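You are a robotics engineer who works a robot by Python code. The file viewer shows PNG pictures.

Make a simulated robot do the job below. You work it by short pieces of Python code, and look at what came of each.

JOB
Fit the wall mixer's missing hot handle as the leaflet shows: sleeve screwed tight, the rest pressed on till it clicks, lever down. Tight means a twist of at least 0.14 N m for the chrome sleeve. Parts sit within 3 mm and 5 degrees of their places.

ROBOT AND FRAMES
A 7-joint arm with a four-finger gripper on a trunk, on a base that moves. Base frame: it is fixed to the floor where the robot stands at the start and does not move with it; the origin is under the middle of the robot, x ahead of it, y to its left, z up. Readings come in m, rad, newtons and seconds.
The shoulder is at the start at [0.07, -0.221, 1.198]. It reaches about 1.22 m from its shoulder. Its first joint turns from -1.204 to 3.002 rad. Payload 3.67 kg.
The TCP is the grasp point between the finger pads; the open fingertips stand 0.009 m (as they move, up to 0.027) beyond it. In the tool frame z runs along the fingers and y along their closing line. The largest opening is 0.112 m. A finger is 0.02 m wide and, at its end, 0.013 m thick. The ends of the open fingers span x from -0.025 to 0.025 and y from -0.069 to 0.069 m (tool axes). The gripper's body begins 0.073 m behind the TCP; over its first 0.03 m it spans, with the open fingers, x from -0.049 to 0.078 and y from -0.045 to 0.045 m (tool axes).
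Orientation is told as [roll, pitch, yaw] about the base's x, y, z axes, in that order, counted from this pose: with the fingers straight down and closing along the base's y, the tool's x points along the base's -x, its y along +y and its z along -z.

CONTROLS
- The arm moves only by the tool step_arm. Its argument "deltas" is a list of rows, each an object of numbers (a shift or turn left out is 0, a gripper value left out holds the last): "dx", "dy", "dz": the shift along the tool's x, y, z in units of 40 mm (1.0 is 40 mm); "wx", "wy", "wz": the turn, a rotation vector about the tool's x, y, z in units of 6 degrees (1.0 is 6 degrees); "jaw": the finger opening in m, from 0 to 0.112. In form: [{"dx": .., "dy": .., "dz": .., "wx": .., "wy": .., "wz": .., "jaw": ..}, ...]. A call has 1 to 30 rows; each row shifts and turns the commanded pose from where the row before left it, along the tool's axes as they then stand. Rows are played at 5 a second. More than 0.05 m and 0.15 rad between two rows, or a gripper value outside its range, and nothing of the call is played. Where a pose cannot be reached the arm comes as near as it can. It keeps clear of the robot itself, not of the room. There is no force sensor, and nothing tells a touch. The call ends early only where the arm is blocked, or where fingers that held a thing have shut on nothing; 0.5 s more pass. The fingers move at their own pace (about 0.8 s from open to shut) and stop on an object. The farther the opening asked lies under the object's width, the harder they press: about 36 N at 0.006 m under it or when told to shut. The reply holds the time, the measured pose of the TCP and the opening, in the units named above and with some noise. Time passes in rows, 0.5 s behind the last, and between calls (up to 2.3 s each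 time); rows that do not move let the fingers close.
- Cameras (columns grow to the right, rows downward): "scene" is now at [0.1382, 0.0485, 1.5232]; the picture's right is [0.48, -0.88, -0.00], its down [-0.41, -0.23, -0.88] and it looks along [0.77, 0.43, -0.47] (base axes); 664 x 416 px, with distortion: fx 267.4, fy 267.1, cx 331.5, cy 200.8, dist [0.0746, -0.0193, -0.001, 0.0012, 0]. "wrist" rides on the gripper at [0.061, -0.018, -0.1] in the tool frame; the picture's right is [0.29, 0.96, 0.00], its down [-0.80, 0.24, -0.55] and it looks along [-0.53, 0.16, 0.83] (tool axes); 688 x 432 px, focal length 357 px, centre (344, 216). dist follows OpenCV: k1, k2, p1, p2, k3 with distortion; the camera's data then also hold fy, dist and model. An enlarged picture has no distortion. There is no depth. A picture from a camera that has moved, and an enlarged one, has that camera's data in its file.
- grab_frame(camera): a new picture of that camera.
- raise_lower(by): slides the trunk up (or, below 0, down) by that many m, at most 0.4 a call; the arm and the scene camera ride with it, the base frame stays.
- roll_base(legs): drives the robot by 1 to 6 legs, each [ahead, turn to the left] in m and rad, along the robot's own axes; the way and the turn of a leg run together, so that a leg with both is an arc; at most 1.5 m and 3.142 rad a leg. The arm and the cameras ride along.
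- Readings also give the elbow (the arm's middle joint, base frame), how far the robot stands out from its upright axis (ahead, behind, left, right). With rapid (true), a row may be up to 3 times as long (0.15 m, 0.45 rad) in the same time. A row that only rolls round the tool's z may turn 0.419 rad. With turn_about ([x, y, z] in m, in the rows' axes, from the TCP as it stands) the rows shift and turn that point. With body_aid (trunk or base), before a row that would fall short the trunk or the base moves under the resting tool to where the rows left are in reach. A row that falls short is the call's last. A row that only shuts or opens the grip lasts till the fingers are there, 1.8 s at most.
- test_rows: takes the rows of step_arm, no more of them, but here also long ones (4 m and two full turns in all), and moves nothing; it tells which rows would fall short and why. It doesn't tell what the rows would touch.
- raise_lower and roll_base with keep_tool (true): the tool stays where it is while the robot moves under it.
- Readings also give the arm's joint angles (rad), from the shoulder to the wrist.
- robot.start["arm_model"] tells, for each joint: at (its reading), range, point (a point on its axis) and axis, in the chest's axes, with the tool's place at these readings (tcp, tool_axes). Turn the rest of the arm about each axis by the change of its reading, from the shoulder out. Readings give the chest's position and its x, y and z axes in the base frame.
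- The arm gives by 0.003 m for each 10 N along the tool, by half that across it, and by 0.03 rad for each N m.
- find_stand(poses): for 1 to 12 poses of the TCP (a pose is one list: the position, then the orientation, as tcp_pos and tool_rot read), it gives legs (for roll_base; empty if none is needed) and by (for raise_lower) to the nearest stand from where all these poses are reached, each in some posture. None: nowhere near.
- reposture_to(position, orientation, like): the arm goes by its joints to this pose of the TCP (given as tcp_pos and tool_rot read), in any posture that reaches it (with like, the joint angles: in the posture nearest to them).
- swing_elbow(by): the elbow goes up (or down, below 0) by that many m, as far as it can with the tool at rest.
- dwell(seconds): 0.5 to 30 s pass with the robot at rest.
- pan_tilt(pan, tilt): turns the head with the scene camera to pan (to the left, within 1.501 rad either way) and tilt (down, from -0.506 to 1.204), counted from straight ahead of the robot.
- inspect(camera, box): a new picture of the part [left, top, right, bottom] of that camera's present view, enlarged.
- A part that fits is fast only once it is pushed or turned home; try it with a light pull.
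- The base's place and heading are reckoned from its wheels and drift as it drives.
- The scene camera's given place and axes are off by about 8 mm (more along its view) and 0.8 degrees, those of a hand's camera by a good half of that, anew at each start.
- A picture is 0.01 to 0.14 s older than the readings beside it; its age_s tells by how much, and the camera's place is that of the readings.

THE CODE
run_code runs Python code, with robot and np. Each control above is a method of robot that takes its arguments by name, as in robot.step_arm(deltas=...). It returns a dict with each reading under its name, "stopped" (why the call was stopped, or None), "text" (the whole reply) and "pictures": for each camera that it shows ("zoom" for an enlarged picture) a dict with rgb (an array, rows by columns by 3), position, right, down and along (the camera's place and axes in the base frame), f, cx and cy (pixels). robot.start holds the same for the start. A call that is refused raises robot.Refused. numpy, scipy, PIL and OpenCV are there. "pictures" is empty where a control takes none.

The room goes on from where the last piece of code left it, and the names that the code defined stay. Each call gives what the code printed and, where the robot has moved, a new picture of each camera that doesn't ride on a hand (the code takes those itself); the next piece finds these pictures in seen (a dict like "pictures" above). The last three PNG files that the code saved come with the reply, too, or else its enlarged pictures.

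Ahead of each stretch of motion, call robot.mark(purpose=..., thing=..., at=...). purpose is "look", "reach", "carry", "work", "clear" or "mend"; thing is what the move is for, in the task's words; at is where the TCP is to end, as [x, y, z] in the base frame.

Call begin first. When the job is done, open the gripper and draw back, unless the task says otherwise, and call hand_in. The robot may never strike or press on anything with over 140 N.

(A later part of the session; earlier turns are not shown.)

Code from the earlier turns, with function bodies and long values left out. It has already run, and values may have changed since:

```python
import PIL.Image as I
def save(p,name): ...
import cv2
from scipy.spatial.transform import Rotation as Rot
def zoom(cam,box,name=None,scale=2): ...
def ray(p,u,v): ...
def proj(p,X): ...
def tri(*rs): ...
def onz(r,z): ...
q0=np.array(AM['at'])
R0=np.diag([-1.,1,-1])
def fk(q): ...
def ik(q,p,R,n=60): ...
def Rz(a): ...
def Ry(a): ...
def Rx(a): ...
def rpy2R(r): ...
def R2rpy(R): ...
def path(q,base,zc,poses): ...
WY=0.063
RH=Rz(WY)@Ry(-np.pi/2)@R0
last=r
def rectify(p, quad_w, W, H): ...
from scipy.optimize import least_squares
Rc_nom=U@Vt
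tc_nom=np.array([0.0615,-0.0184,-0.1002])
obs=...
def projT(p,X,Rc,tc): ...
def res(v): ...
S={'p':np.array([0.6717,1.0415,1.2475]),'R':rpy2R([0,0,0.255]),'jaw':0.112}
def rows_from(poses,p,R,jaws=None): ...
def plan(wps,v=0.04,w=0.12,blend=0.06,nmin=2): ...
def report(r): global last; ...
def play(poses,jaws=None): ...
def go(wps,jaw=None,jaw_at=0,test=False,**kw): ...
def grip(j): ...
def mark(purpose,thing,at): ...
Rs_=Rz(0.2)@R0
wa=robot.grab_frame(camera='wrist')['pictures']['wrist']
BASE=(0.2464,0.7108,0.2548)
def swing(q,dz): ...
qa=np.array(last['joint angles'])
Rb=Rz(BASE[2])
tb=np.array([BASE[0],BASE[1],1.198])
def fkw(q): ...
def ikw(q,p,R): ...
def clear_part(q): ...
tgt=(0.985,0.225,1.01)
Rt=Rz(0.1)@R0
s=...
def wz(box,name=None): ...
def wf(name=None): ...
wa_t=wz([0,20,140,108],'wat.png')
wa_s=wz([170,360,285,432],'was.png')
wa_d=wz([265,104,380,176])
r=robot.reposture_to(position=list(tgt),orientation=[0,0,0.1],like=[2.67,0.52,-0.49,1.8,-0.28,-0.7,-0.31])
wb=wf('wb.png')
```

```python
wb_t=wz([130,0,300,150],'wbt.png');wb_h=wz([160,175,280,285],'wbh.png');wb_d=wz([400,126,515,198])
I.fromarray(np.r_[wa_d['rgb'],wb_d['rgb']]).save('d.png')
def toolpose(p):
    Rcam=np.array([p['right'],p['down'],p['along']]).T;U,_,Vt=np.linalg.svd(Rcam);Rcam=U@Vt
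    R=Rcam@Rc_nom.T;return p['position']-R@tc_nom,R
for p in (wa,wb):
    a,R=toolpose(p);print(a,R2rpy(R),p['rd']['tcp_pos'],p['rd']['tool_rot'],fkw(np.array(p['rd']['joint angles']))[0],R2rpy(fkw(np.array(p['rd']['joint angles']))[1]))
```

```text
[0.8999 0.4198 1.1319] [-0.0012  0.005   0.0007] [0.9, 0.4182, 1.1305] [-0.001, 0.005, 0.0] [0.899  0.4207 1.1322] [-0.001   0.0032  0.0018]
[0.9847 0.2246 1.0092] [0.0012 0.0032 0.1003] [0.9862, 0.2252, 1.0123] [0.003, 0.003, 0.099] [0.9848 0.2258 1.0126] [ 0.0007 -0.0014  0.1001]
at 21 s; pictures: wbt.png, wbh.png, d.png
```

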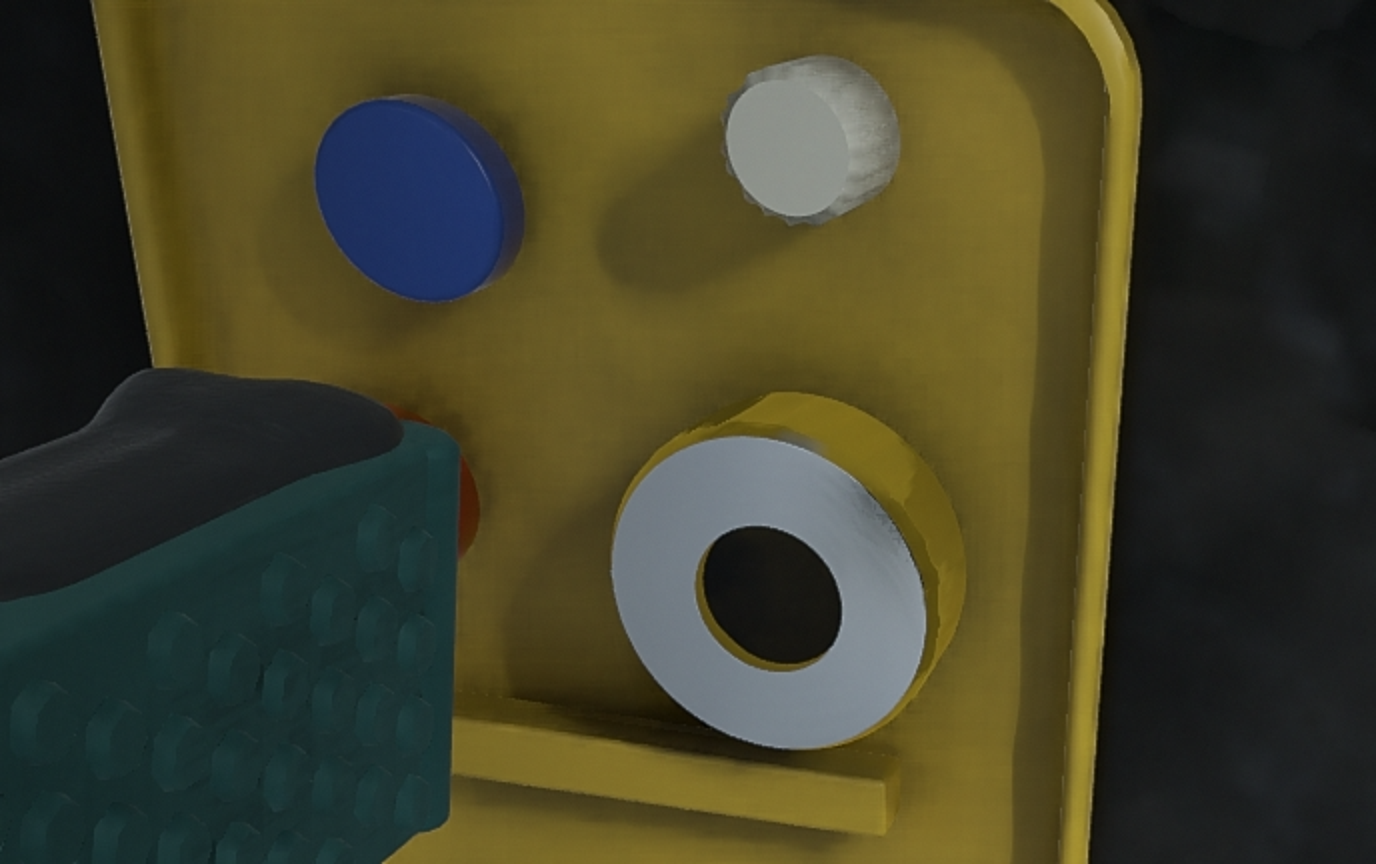

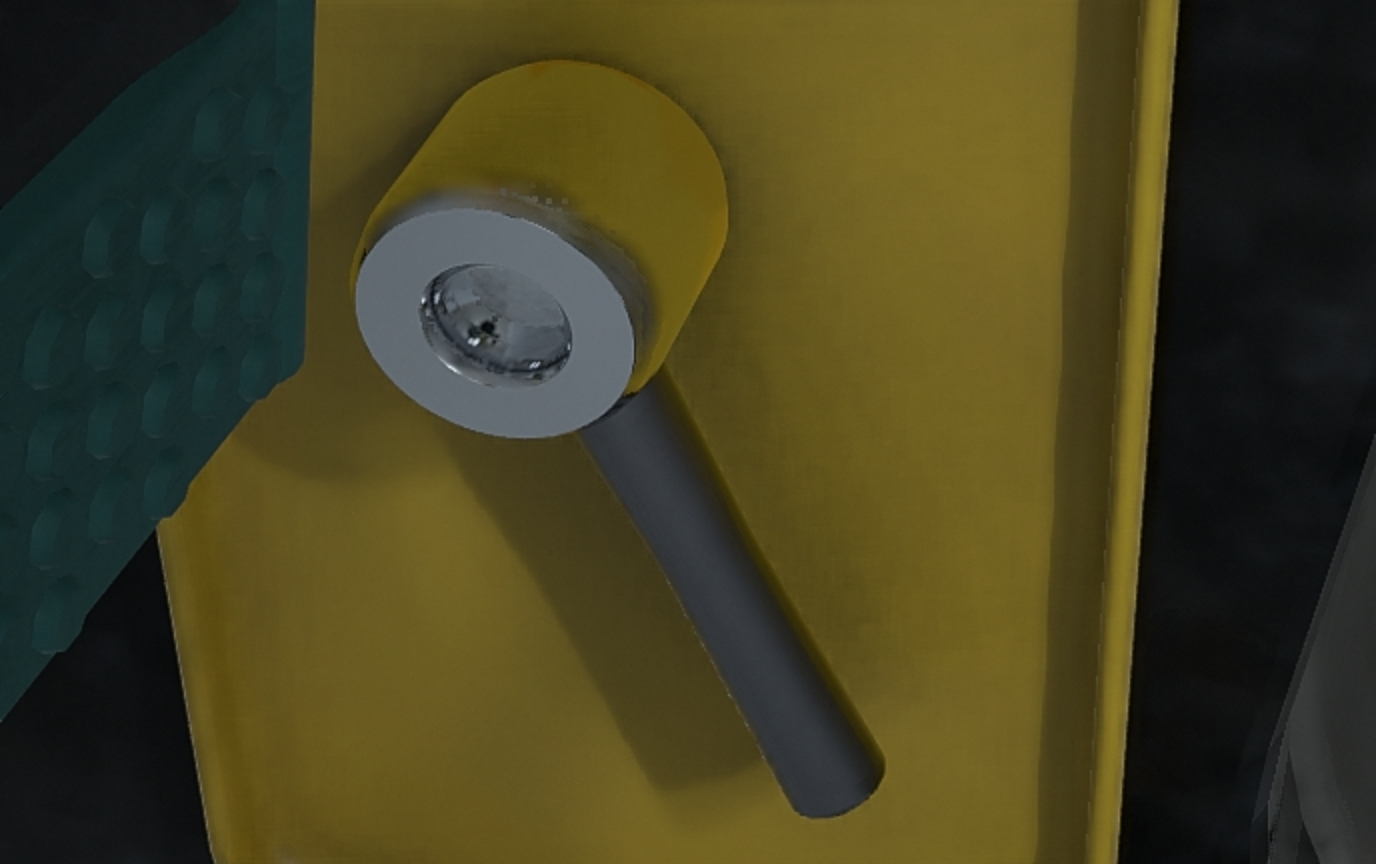

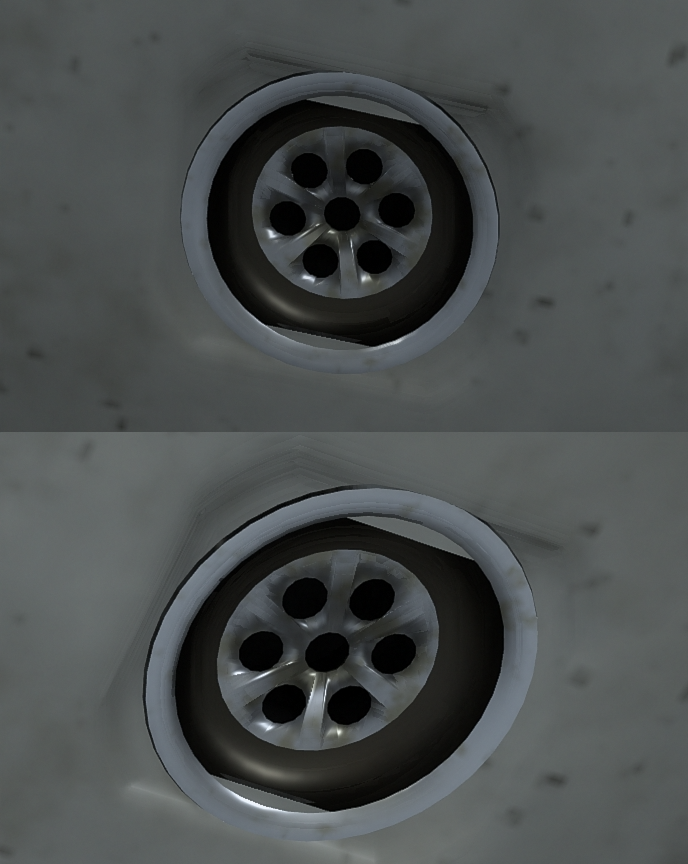

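```python
CAL={'R':Rot.from_rotvec(s.x[:3]).as_matrix()@Rc_nom if hasattr(s,'x') else Rot.from_rotvec([0.0085,0.0054,0.0099]).as_matrix()@Rc_nom,'t':tc_nom+np.array([-0.0029,0.0013,0.0069])}
def prior(p,wc=2.):
    a,R=toolpose(p);Rr=rpy2R(p['rd']['tool_rot'])
    return (a+np.array(p['rd']['tcp_pos'])+wc*p['cmd'][0])/(2+wc),Rot.from_matrix([R,Rr]).mean().as_matrix()
POSE={}
def key(p):return p['rd']['t']
def cam(p):
    a,R=POSE.get(key(p)) or prior(p);Rc=R@CAL['R']
    return {'position':a+R@CAL['t'],'right':Rc[:,0],'down':Rc[:,1],'along':Rc[:,2],'f':p['f'],'cx':p['cx'],'cy':p['cy'],'rgb':p['rgb']}
OB=[(wa_t,'ins',448/2,338/2),(wa_t,'blue',108/2,436/2),(wa_t,'red',174/2,775/2),(wa_d,'drain',342,214),(wa_s,'spindle',715/2,307/2),
(wb_t,'ins',787/2,147/2),(wb_t,'blue',409/2,200/2),(wb_t,'sleeve',769/2,599/2),(wb_h,'hub',496/2,324/2),(wb_d,'drain',327.5,652-432),(wb_t,'rib',886/2,835/2)]
for n in('ins','blue','drain'):
    print(n,tri(*[ray(cam(p),u,v) for p,k,u,v in OB if k==n]),tri(*[ray(p,u,v) for p,k,u,v in OB if k==n]))
print(onz(ray(cam(wb_t),769/2,599/2),0.868))
```

```text
ins (array([0.9735, 0.1466, 0.862 ]), [0.00038499214762040957, 0.000384992147620332]) (array([0.9742, 0.1475, 0.8659]), [0.0016631232476238343, 0.001663123247623595])
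blue (array([0.9951, 0.1081, 0.8555]), [0.0004010127525645593, 0.00040101275256441103]) (array([0.9965, 0.1088, 0.8588]), [0.0016425194588125611, 0.0016425194588125724])
drain (array([1.0685, 0.4252, 0.6377]), [0.0003917517449629681, 0.00039175174496315233]) (array([1.0683, 0.4313, 0.6419]), [0.0016997886316421115, 0.0016997886316420054])
[1.0187 0.1559 0.868 ]
at 21 s; pictures: none, as the robot has not moved
```

```python
a=onz(ray(cam(wb),580/2,50/2),0.852);b=onz(ray(cam(wb),545/2,580/2),0.852);print(a,b,np.arctan2(*(b-a)[[1,0]]))
TY=float(np.arctan2(*(b-a)[[1,0]]))
ps=onz(ray(cam(wb_t),769/2,599/2),0.864);print(ps)
Rs_=Rz(TY)@R0
mark('reach','chrome sleeve',(ps[0],ps[1],0.876))
go([((ps[0],ps[1],0.915),Rs_)],jaw=0.054,v=0.035)
wc=wf('wc.png')
```

```text
[0.962  0.1779 0.852 ] [1.1875 0.2295 0.852 ] 0.22524943906674014
[1.0203 0.1551 0.864 ]
t 22.7 stopped None tcp [1.0192 0.1557 0.9149] rot [0.004, 0.002, 0.225] grip 0.0537
  meas-cmd (tool axes) mm [0.9 0.8 0.1] mrad [-4.   2.   0.3] q [2.505, 0.689, -0.442, 1.618, -0.339, -0.67, -0.478] elbow [0.7076, 0.248, 1.4953] chest z 1.1988
   ["joints allow a turn about the tool's z of: [4.538, -2.967]"]
at 23 s; pictures: scene, wc.png
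```

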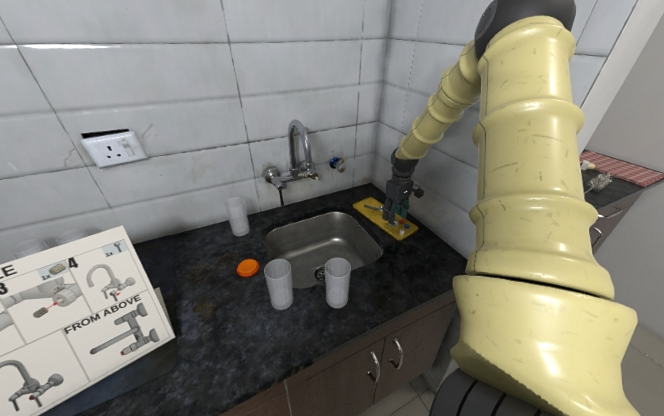

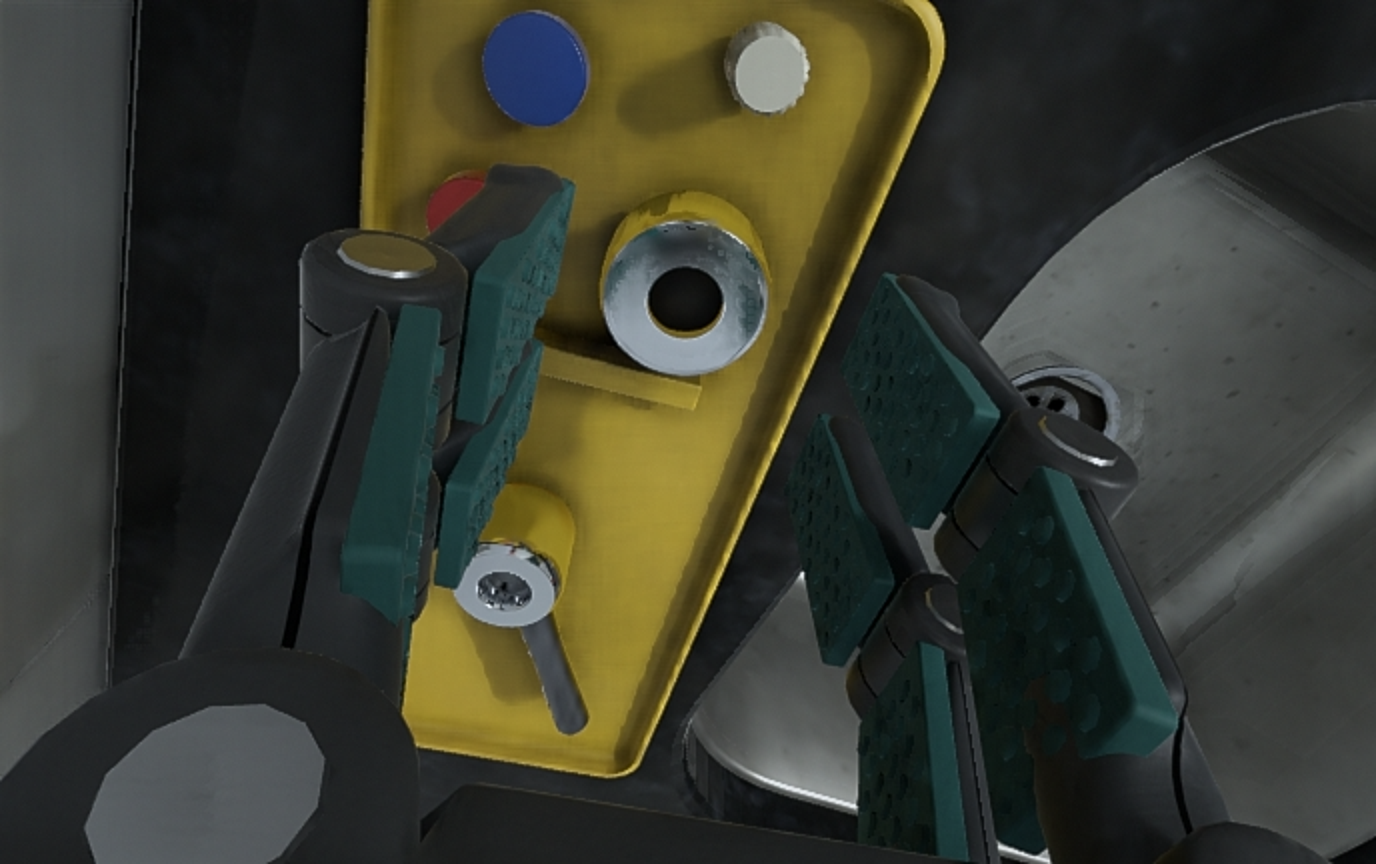

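```python
wc_s=wz([215,75,510,270],'wcs.png');wc_i=wz([230,0,420,110],'wci.png');wc_h=wz([205,200,500,385],'wch.png')
```

```text
at 23 s; pictures: wcs.png, wci.png, wch.png
```

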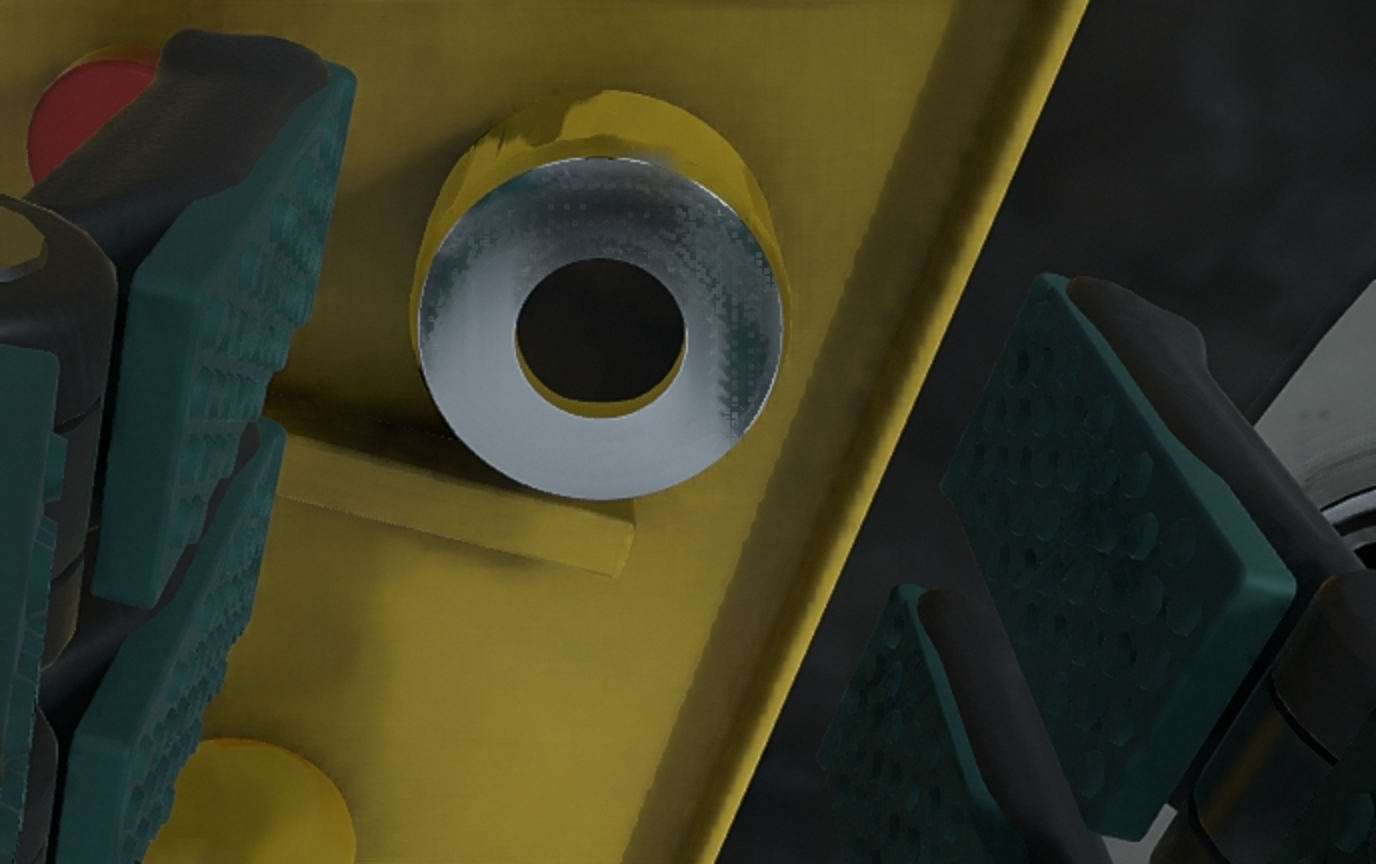

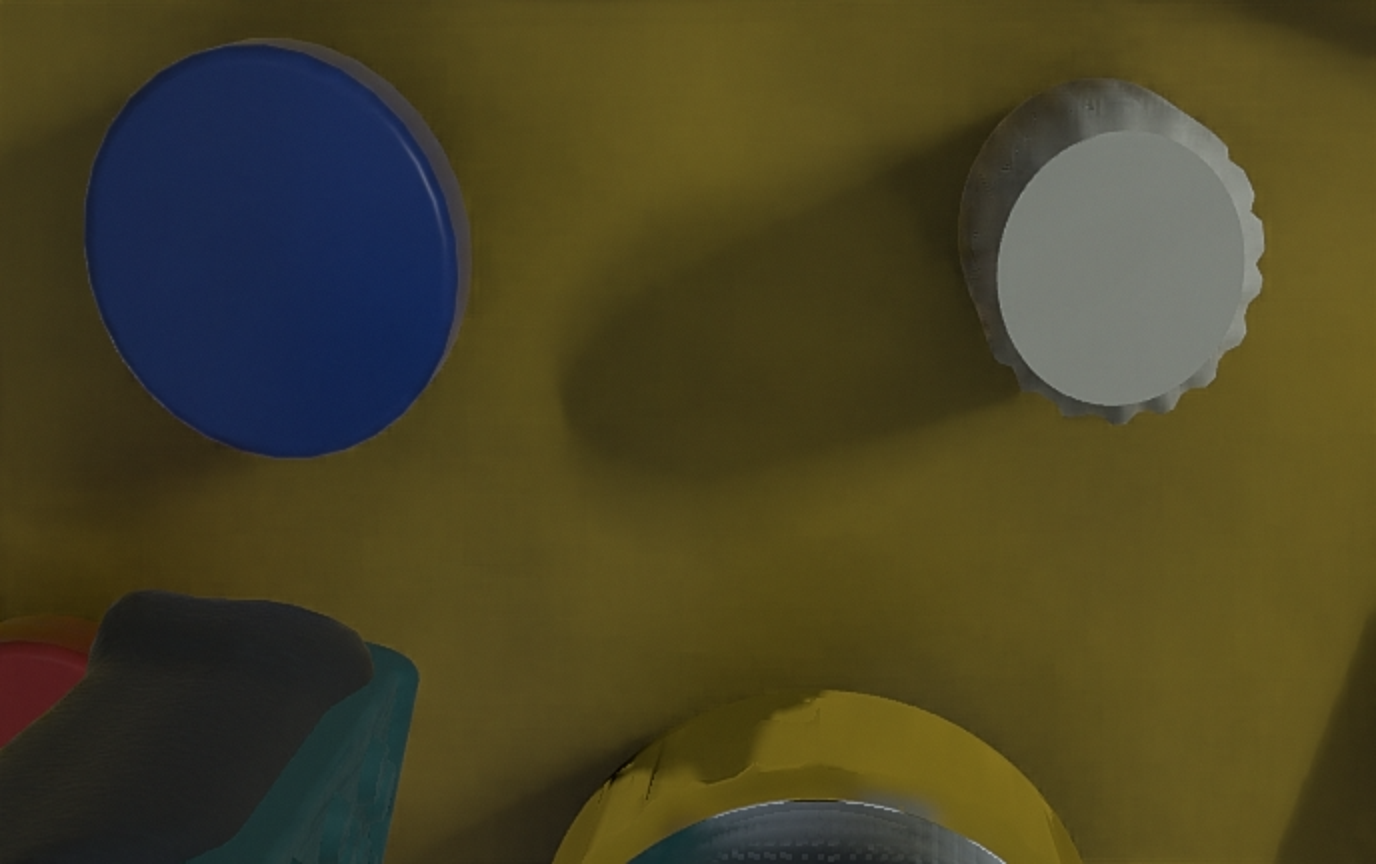

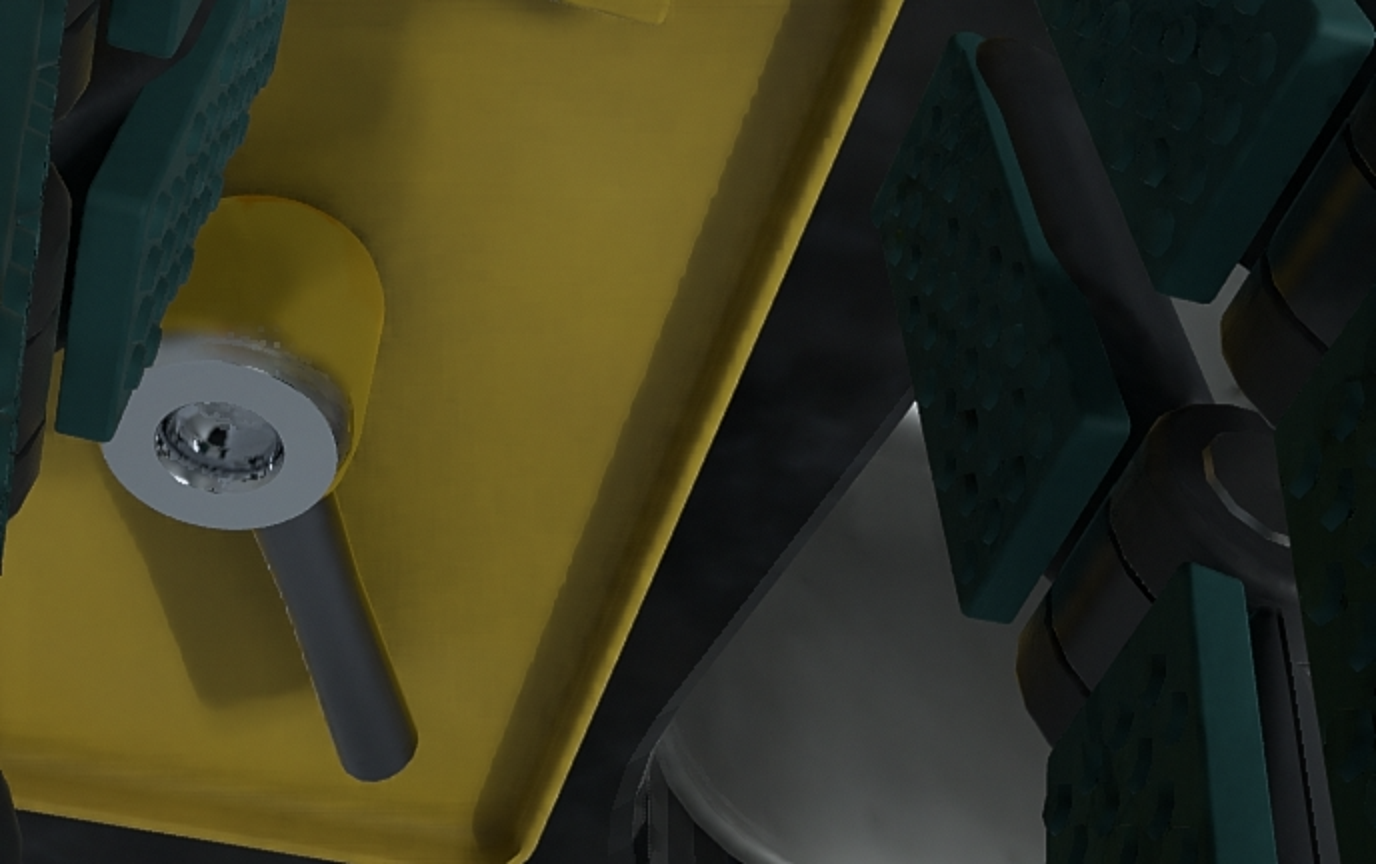

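```python
FO=[(0,)+o for o in obs]+[(1,wc_s,358,76,1,1,-1,0),(1,wc_s,305,325,1,0,-1,0),(1,wc_s,192,300,1,1,-1,1),(1,wc_s,150,608,1,0,-1,1),(1,wc_s,287,432,-1,0,-1,0),(1,wc_s,127,750,-1,0,-1,1),
(1,wc_s,1040,270,1,1,1,0),(1,wc_s,940,487,1,0,1,0),(1,wc_s,1243,575,1,1,1,1),(1,wc_s,1088,832,1,0,1,1),(1,wc_s,897,583,-1,0,1,0),(1,wc_s,817,760,-1,1,1,0),(1,wc_h,110,443,-1,1,-1,1),(1,wc_h,963,616,-1,1,1,1),(1,wc_h,1083,418,-1,0,1,1)]
JW=[0.112,0.0537]
OB+=[(wc_s,'sleeve',601/2,339.5/2),(wc_i,'ins',1121/2,269/2),(wc_i,'blue',270/2,254/2),(wc_h,'hub',219.5/2,447/2),(wc_s,'rib',615/2,577/2)]
def BA(verbose=True):
    names=sorted({k for _,k,_,_ in OB if len({key(p) for p,kk,_,_ in OB if kk==k})>1})
    views={key(p):p for p,_,_,_ in OB};vk=sorted(views);pri={k:prior(views[k]) for k in vk}
    X0=[tri(*[ray(cam(p),u,v) for p,k,u,v in OB if k==n])[0] for n in names]
    nj=len(JW)
    x0=np.r_[Rot.from_matrix(CAL['R']@Rc_nom.T).as_rotvec(),CAL['t']-tc_nom,0.005,0.025,0.044,0,np.ravel([[j/2,0.02,0] for j in JW]),np.zeros(6*len(vk)),np.ravel(X0)]
    o1=10+3*nj;o2=o1+6*len(vk)
    def un(v):
        Rc=Rot.from_rotvec(v[:3]).as_matrix()@Rc_nom;tc=tc_nom+v[3:6]
        po={k:(pri[k][0]+v[o1+6*i:o1+6*i+3],Rot.from_rotvec(v[o1+6*i+3:o1+6*i+6]).as_matrix()@pri[k][1]) for i,k in enumerate(vk)}
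        return Rc,tc,po,dict(zip(names,v[o2:].reshape(-1,3)))
    def f(v):
        Rc,tc,po,X=un(v);out=[v[:3]/0.008,v[3:6]/0.005,[(v[7]-0.025)/0.0005,(v[11]-0.009)/0.0005,v[9]/0.0007]]
        for i,j in enumerate(JW):out.append([(v[10+3*i]+v[12+3*i]*0.4-j/2-v[9])/0.0004])
        for i,p,u,w,sx,outer,sy,base in FO:
            hw,tz,tilt=v[10+3*i:13+3*i]
            out.append((projT(p,[sx*(v[7] if outer else v[6]),sy*(hw+base*tilt),tz-base*v[8]],Rc,tc)-np.array([u,w])/2)/p['f']/0.002)
        for i in range(len(vk)):out+=[v[o1+6*i:o1+6*i+3]/0.0005,v[o1+6*i+3:o1+6*i+6]/0.001]
        for p,k,u,w in OB:
            if k in X:
                a,R=po[key(p)];out.append((projT(p,R.T@(X[k]-a),Rc,tc)-[u,w])/p['f']/0.0006)
        return np.concatenate(out)
    s=least_squares(f,x0,x_scale=0.001);v=s.x
    Rc,tc,po,X=un(v);CAL['R'],CAL['t']=Rc,tc;POSE.update(po)
    sd=np.sqrt(np.diag(np.linalg.inv(s.jac.T@s.jac)))
    if verbose:
        print('rms',np.sqrt(np.mean(s.fun**2)),'max',np.abs(s.fun).max(),'mount',v[:6],'sd',sd[:6]);print('fingers',v[6:10],v[10:o1].reshape(-1,3))
        for i,n in enumerate(names):print(n,X[n],sd[o2+3*i:o2+3*i+3])
    return X
X=BA()
def inplane(p,u,v,z):return onz(ray(cam(p),u/2,v/2),z)
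zs=X['sleeve'][2]
print('sleeve top dia',np.linalg.norm(inplane(wc_s,418,330,zs)-inplane(wc_s,782,330,zs)),'hole',np.linalg.norm(inplane(wc_s,515,339,zs)-inplane(wc_s,687,339,zs)))
zs=X['ins'][2];print('ins top',np.linalg.norm(inplane(wc_i,998,275,zs)-inplane(wc_i,1244,262,zs)),2*np.linalg.norm((inplane(wc_i,1263,240,zs-0.002)-X['ins'])[:2]))
zs=X['blue'][2];print('cap',np.linalg.norm(inplane(wc_i,85,240,zs)-inplane(wc_i,457,270,zs)),'red',onz(ray(cam(wa_t),174/2,775/2),zs))
zs=X['hub'][2];print('hub',np.linalg.norm(inplane(wb_h,356,300,zs)-inplane(wb_h,635,345,zs)),np.linalg.norm(inplane(wb_h,420,312,zs)-inplane(wb_h,572,337,zs)))
def circ(c,ax,r,n=120):
    ax=np.array(ax,float);ax/=np.linalg.norm(ax);a=np.cross(ax,[0.3,0.9,0.1]);a/=np.linalg.norm(a);b=np.cross(ax,a)
    t=np.linspace(0,2*np.pi,n,endpoint=False);return np.array(c)+r*(np.outer(np.cos(t),a)+np.outer(np.sin(t),b))
def overlay(c,curves,name,gain=1.4):
    im=cv2.resize(np.clip(c['rgb']*gain,0,255).astype(np.uint8),None,fx=2,fy=2,interpolation=cv2.INTER_CUBIC)
    cols=[(255,0,0),(0,255,0),(0,255,255),(255,0,255),(255,255,255),(255,128,0)]
    for i,C in enumerate(curves):
        for P in C:
            u,v=proj(c,P)*2-0.5
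            if abs(u)<5000 and abs(v)<5000:cv2.circle(im,(int(round(u)),int(round(v))),1,cols[i%6],-1)
    I.fromarray(im).save(name)
Z=np.array([0,0,1.])
overlay(cam(wb_t),[circ(X['sleeve'],Z,0.0182),circ(X['sleeve']-0.021*Z,Z,0.02),circ(X['sleeve']-0.006*Z,Z,0.02),circ(X['ins']-0.019*Z,Z,0.008,50)],'o.png')
```

```text
rms 0.7452727525026996 max 2.892681914816044 mount [ 0.0096  0.0031  0.0104 -0.0025  0.0014  0.0068] sd [0.0015 0.0021 0.0011 0.0007 0.0003 0.0012]
fingers [0.0052 0.0249 0.044  0.0008] [[0.0561 0.0089 0.0017]
 [0.0271 0.0253 0.0018]]
blue [0.9959 0.1072 0.8549] [0.0008 0.0006 0.0017]
drain [1.07   0.4251 0.6369] [0.0012 0.001  0.0022]
hub [1.1131 0.15   0.8724] [0.0012 0.0005 0.0016]
ins [0.9741 0.1462 0.8621] [0.0007 0.0005 0.0015]
rib [1.0502 0.1725 0.8513] [0.0009 0.0005 0.0016]
sleeve [1.0207 0.1544 0.8631] [0.0008 0.0005 0.0016]
sleeve top dia 0.03560807504132215 hole 0.016881821043327812
ins top 0.012484826720380857 0.014956367412257938
cap 0.019736886596768578 red [1.0304 0.1068 0.8549]
hub 0.026989822117731894 0.014709365275621927
at 23 s; pictures: o.png
```

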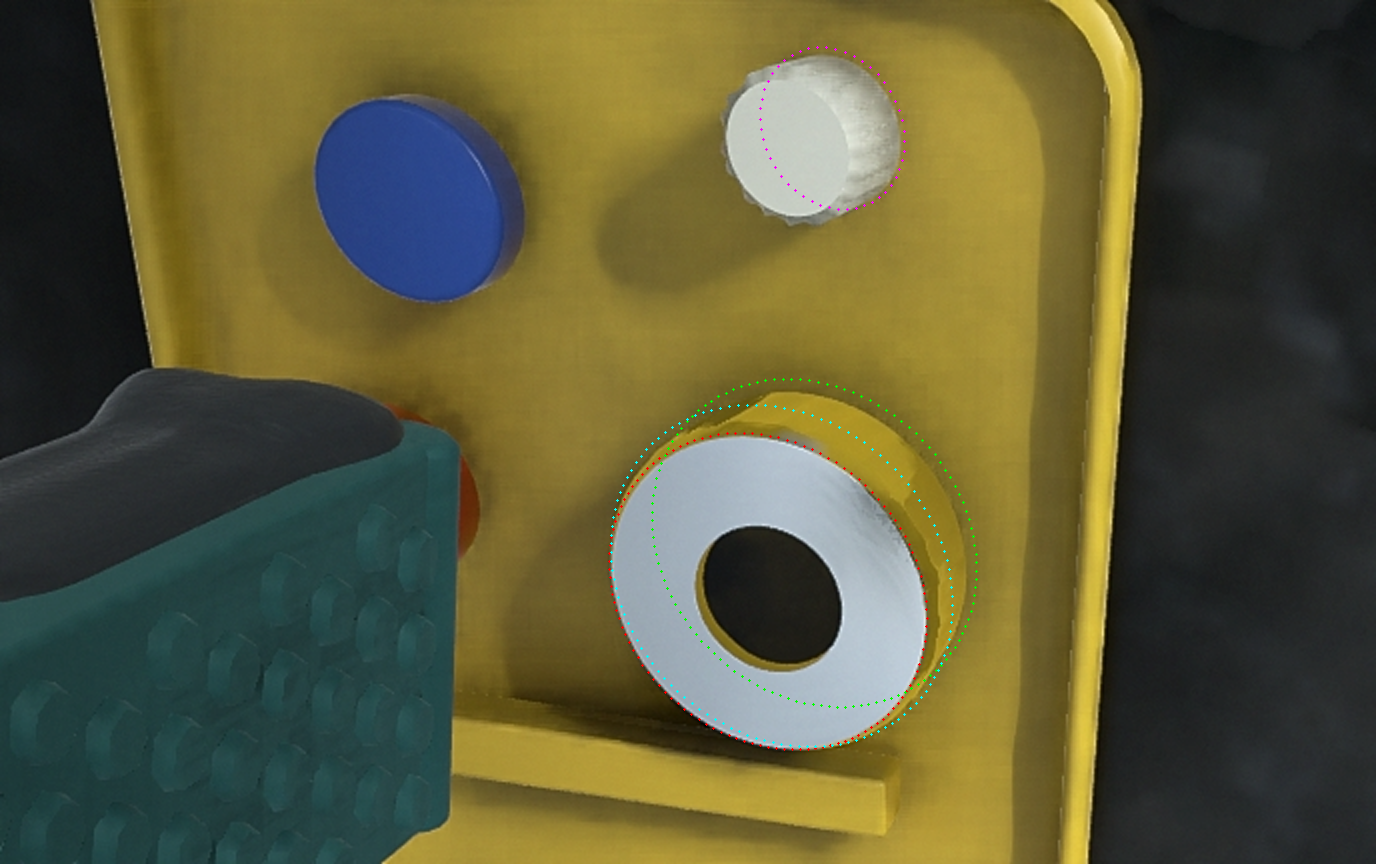

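```python
def plane(p,a,b):
    o,d1=ray(cam(p),a[0]/2,a[1]/2);_,d2=ray(cam(p),b[0]/2,b[1]/2);n=np.cross(d1,d2);n/=np.linalg.norm(n);return n,n@o
def line_at_x(pl,x):
    A=np.array([n for n,_ in pl]+[[1,0,0]]);b=np.array([c for _,c in pl]+[x]);return np.linalg.lstsq(A,b,rcond=None)[0]
pl=[plane(wb_t,(1140,100),(1090,860)),plane(wc_s,(1090,0),(714,862))]
pl2=[plane(wb_t,(1109,110),(1069,860)),plane(wa_t,(845,290),(930,585))]
e1=np.array([np.cos(TY),np.sin(TY),0]);e2=np.array([-np.sin(TY),np.cos(TY),0])
for q in(pl,pl2):
    P=line_at_x(q,1.01);print(P,(P-X['sleeve'])@e2)
overlay(cam(wa_t),[circ(X['sleeve'],Z,0.018),circ(X['sleeve']-0.019*Z,Z,0.019),circ(X['ins']-0.017*Z,Z,0.0075,50),circ(X['blue']-0.0065*Z,Z,0.0099,50),circ(X['blue'],Z,0.0099,50)],'o.png')
overlay(cam(wc_s),[circ(X['sleeve'],Z,0.018),circ(X['sleeve']-0.019*Z,Z,0.019),circ(X['sleeve']-0.005*Z,Z,0.019)],'o2.png')
sc=zoom('scene',[365,195,430,240],'sc.png')
```

```text
[1.01   0.1899 0.8481] 0.03708690912681091
[1.01   0.1875 0.8527] 0.03471238127637886
at 23 s; pictures: o.png, o2.png, sc.png
```

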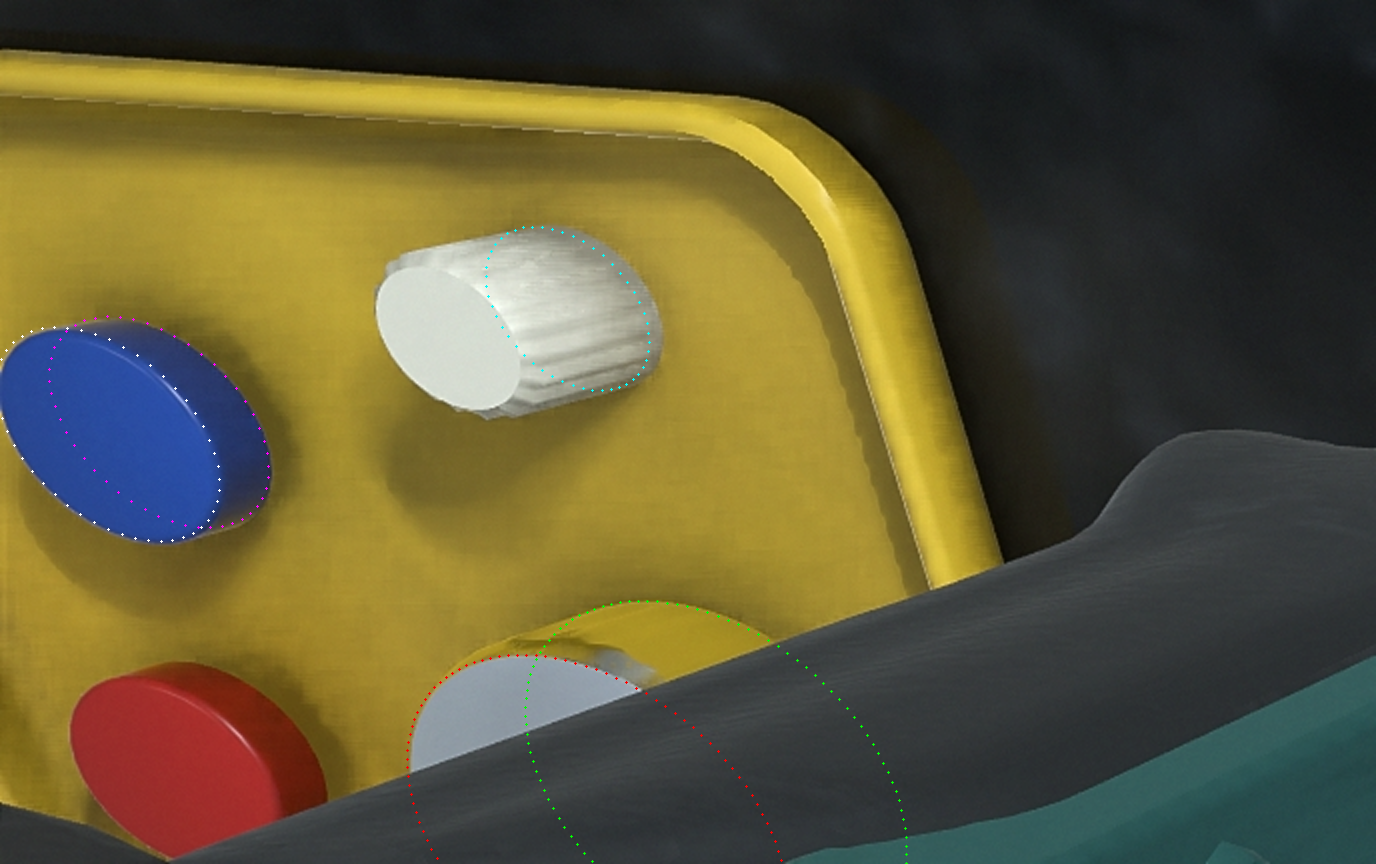

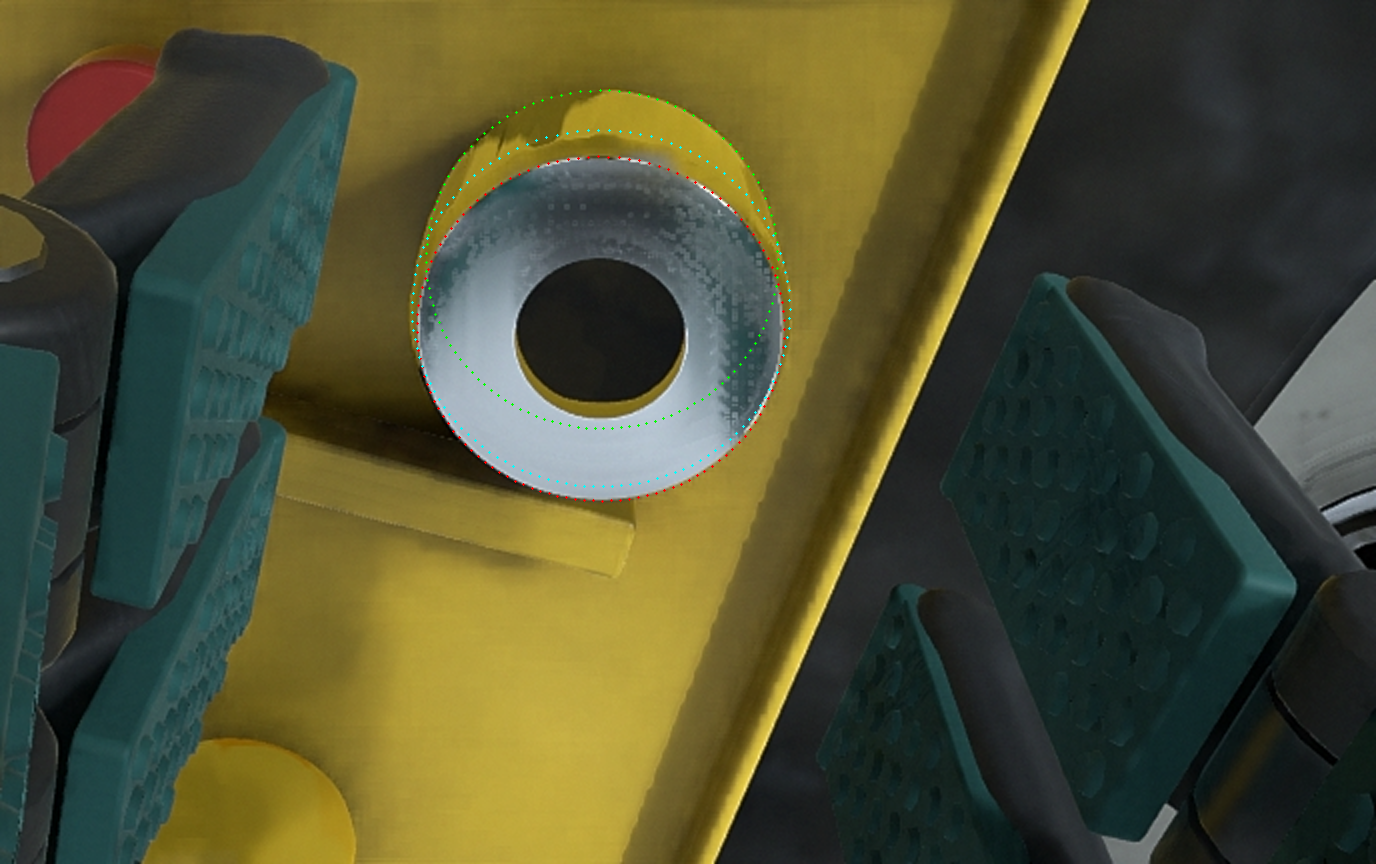

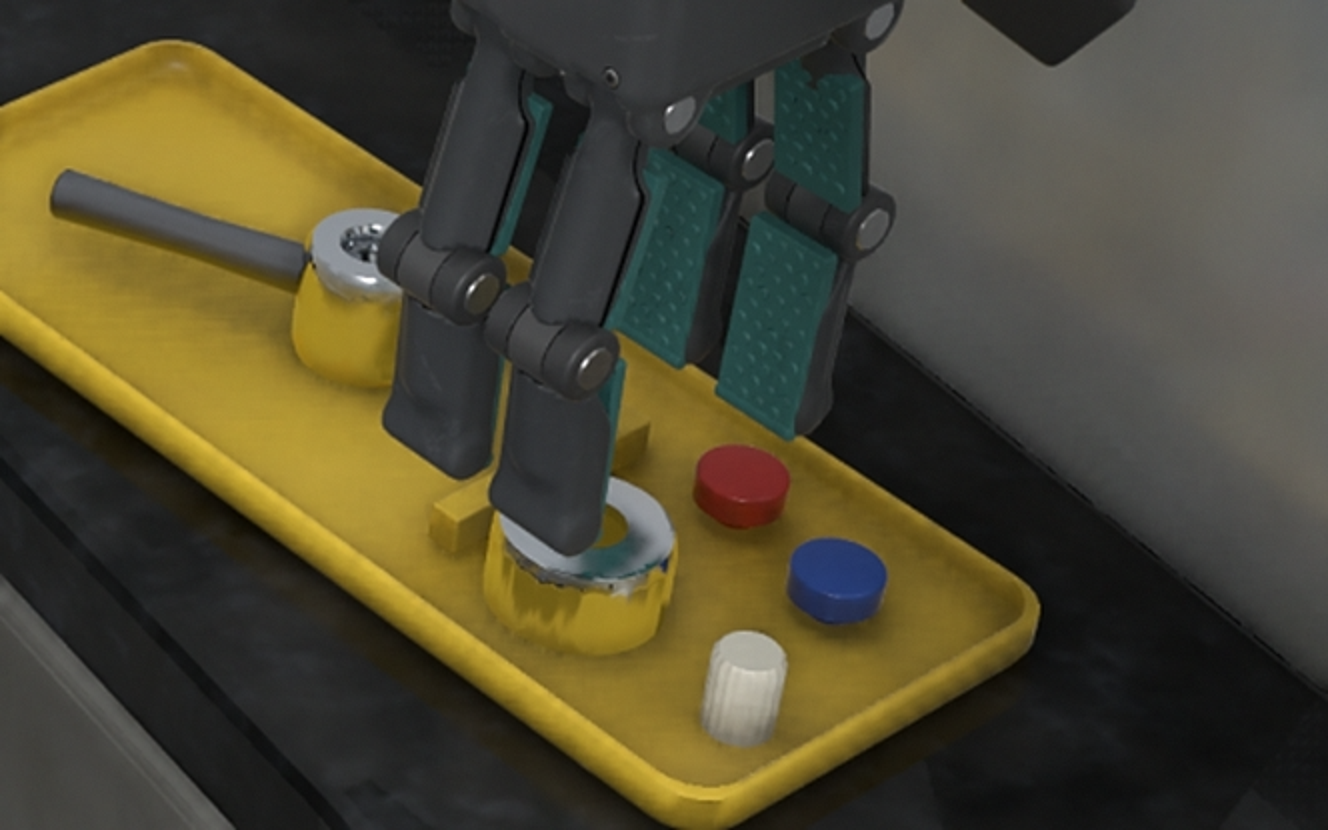

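```python
def offs(p):
    a,R=POSE.get(key(p)) or prior(p);return a-p['cmd'][0],R@p['cmd'][1].T
dp,dR=offs(wc);print(dp,Rot.from_matrix(dR).as_rotvec())
pg=np.r_[X['sleeve'][:2],0.8790]-dp
mark('reach','chrome sleeve',pg)
go([(pg,dR.T@Rs_)],jaw=0.046,v=0.014)
wd0=wz([215,110,510,305],'wd0.png')
grip(0.028)
wd=wz([215,110,510,305],'wd.png')
sc=zoom('scene',[365,195,430,240],'sc.png')
```

```text
[-0.0007  0.0003 -0.0001] [0.0023 0.0024 0.0003]
t 24.0 stopped None tcp [1.021  0.1547 0.8805] rot [-0.003, -0.004, 0.226] grip 0.0457
  meas-cmd (tool axes) mm [ 0.3  0.8 -1.4] mrad [ 0.2 -2.2 -1. ] q [2.442, 0.71, -0.417, 1.604, -0.34, -0.621, -0.476] elbow [0.7228, 0.2442, 1.4718] chest z 1.1988
   ["joints allow a turn about the tool's z of: [4.538, -2.967]"]
t 24.6 stopped None tcp [1.0206 0.1542 0.8809] rot [-0.005, -0.009, 0.224] grip 0.0363
  meas-cmd (tool axes) mm [ 0.8  0.4 -1.8] mrad [ 2.2 -7.2  1. ] q [2.445, 0.71, -0.419, 1.607, -0.342, -0.614, -0.476] elbow [0.72, 0.2434, 1.4723] chest z 1.1988
   ["joints allow a turn about the tool's z of: [4.538, -2.967]"]
at 25 s; pictures: scene, wd0.png, wd.png, sc.png
```

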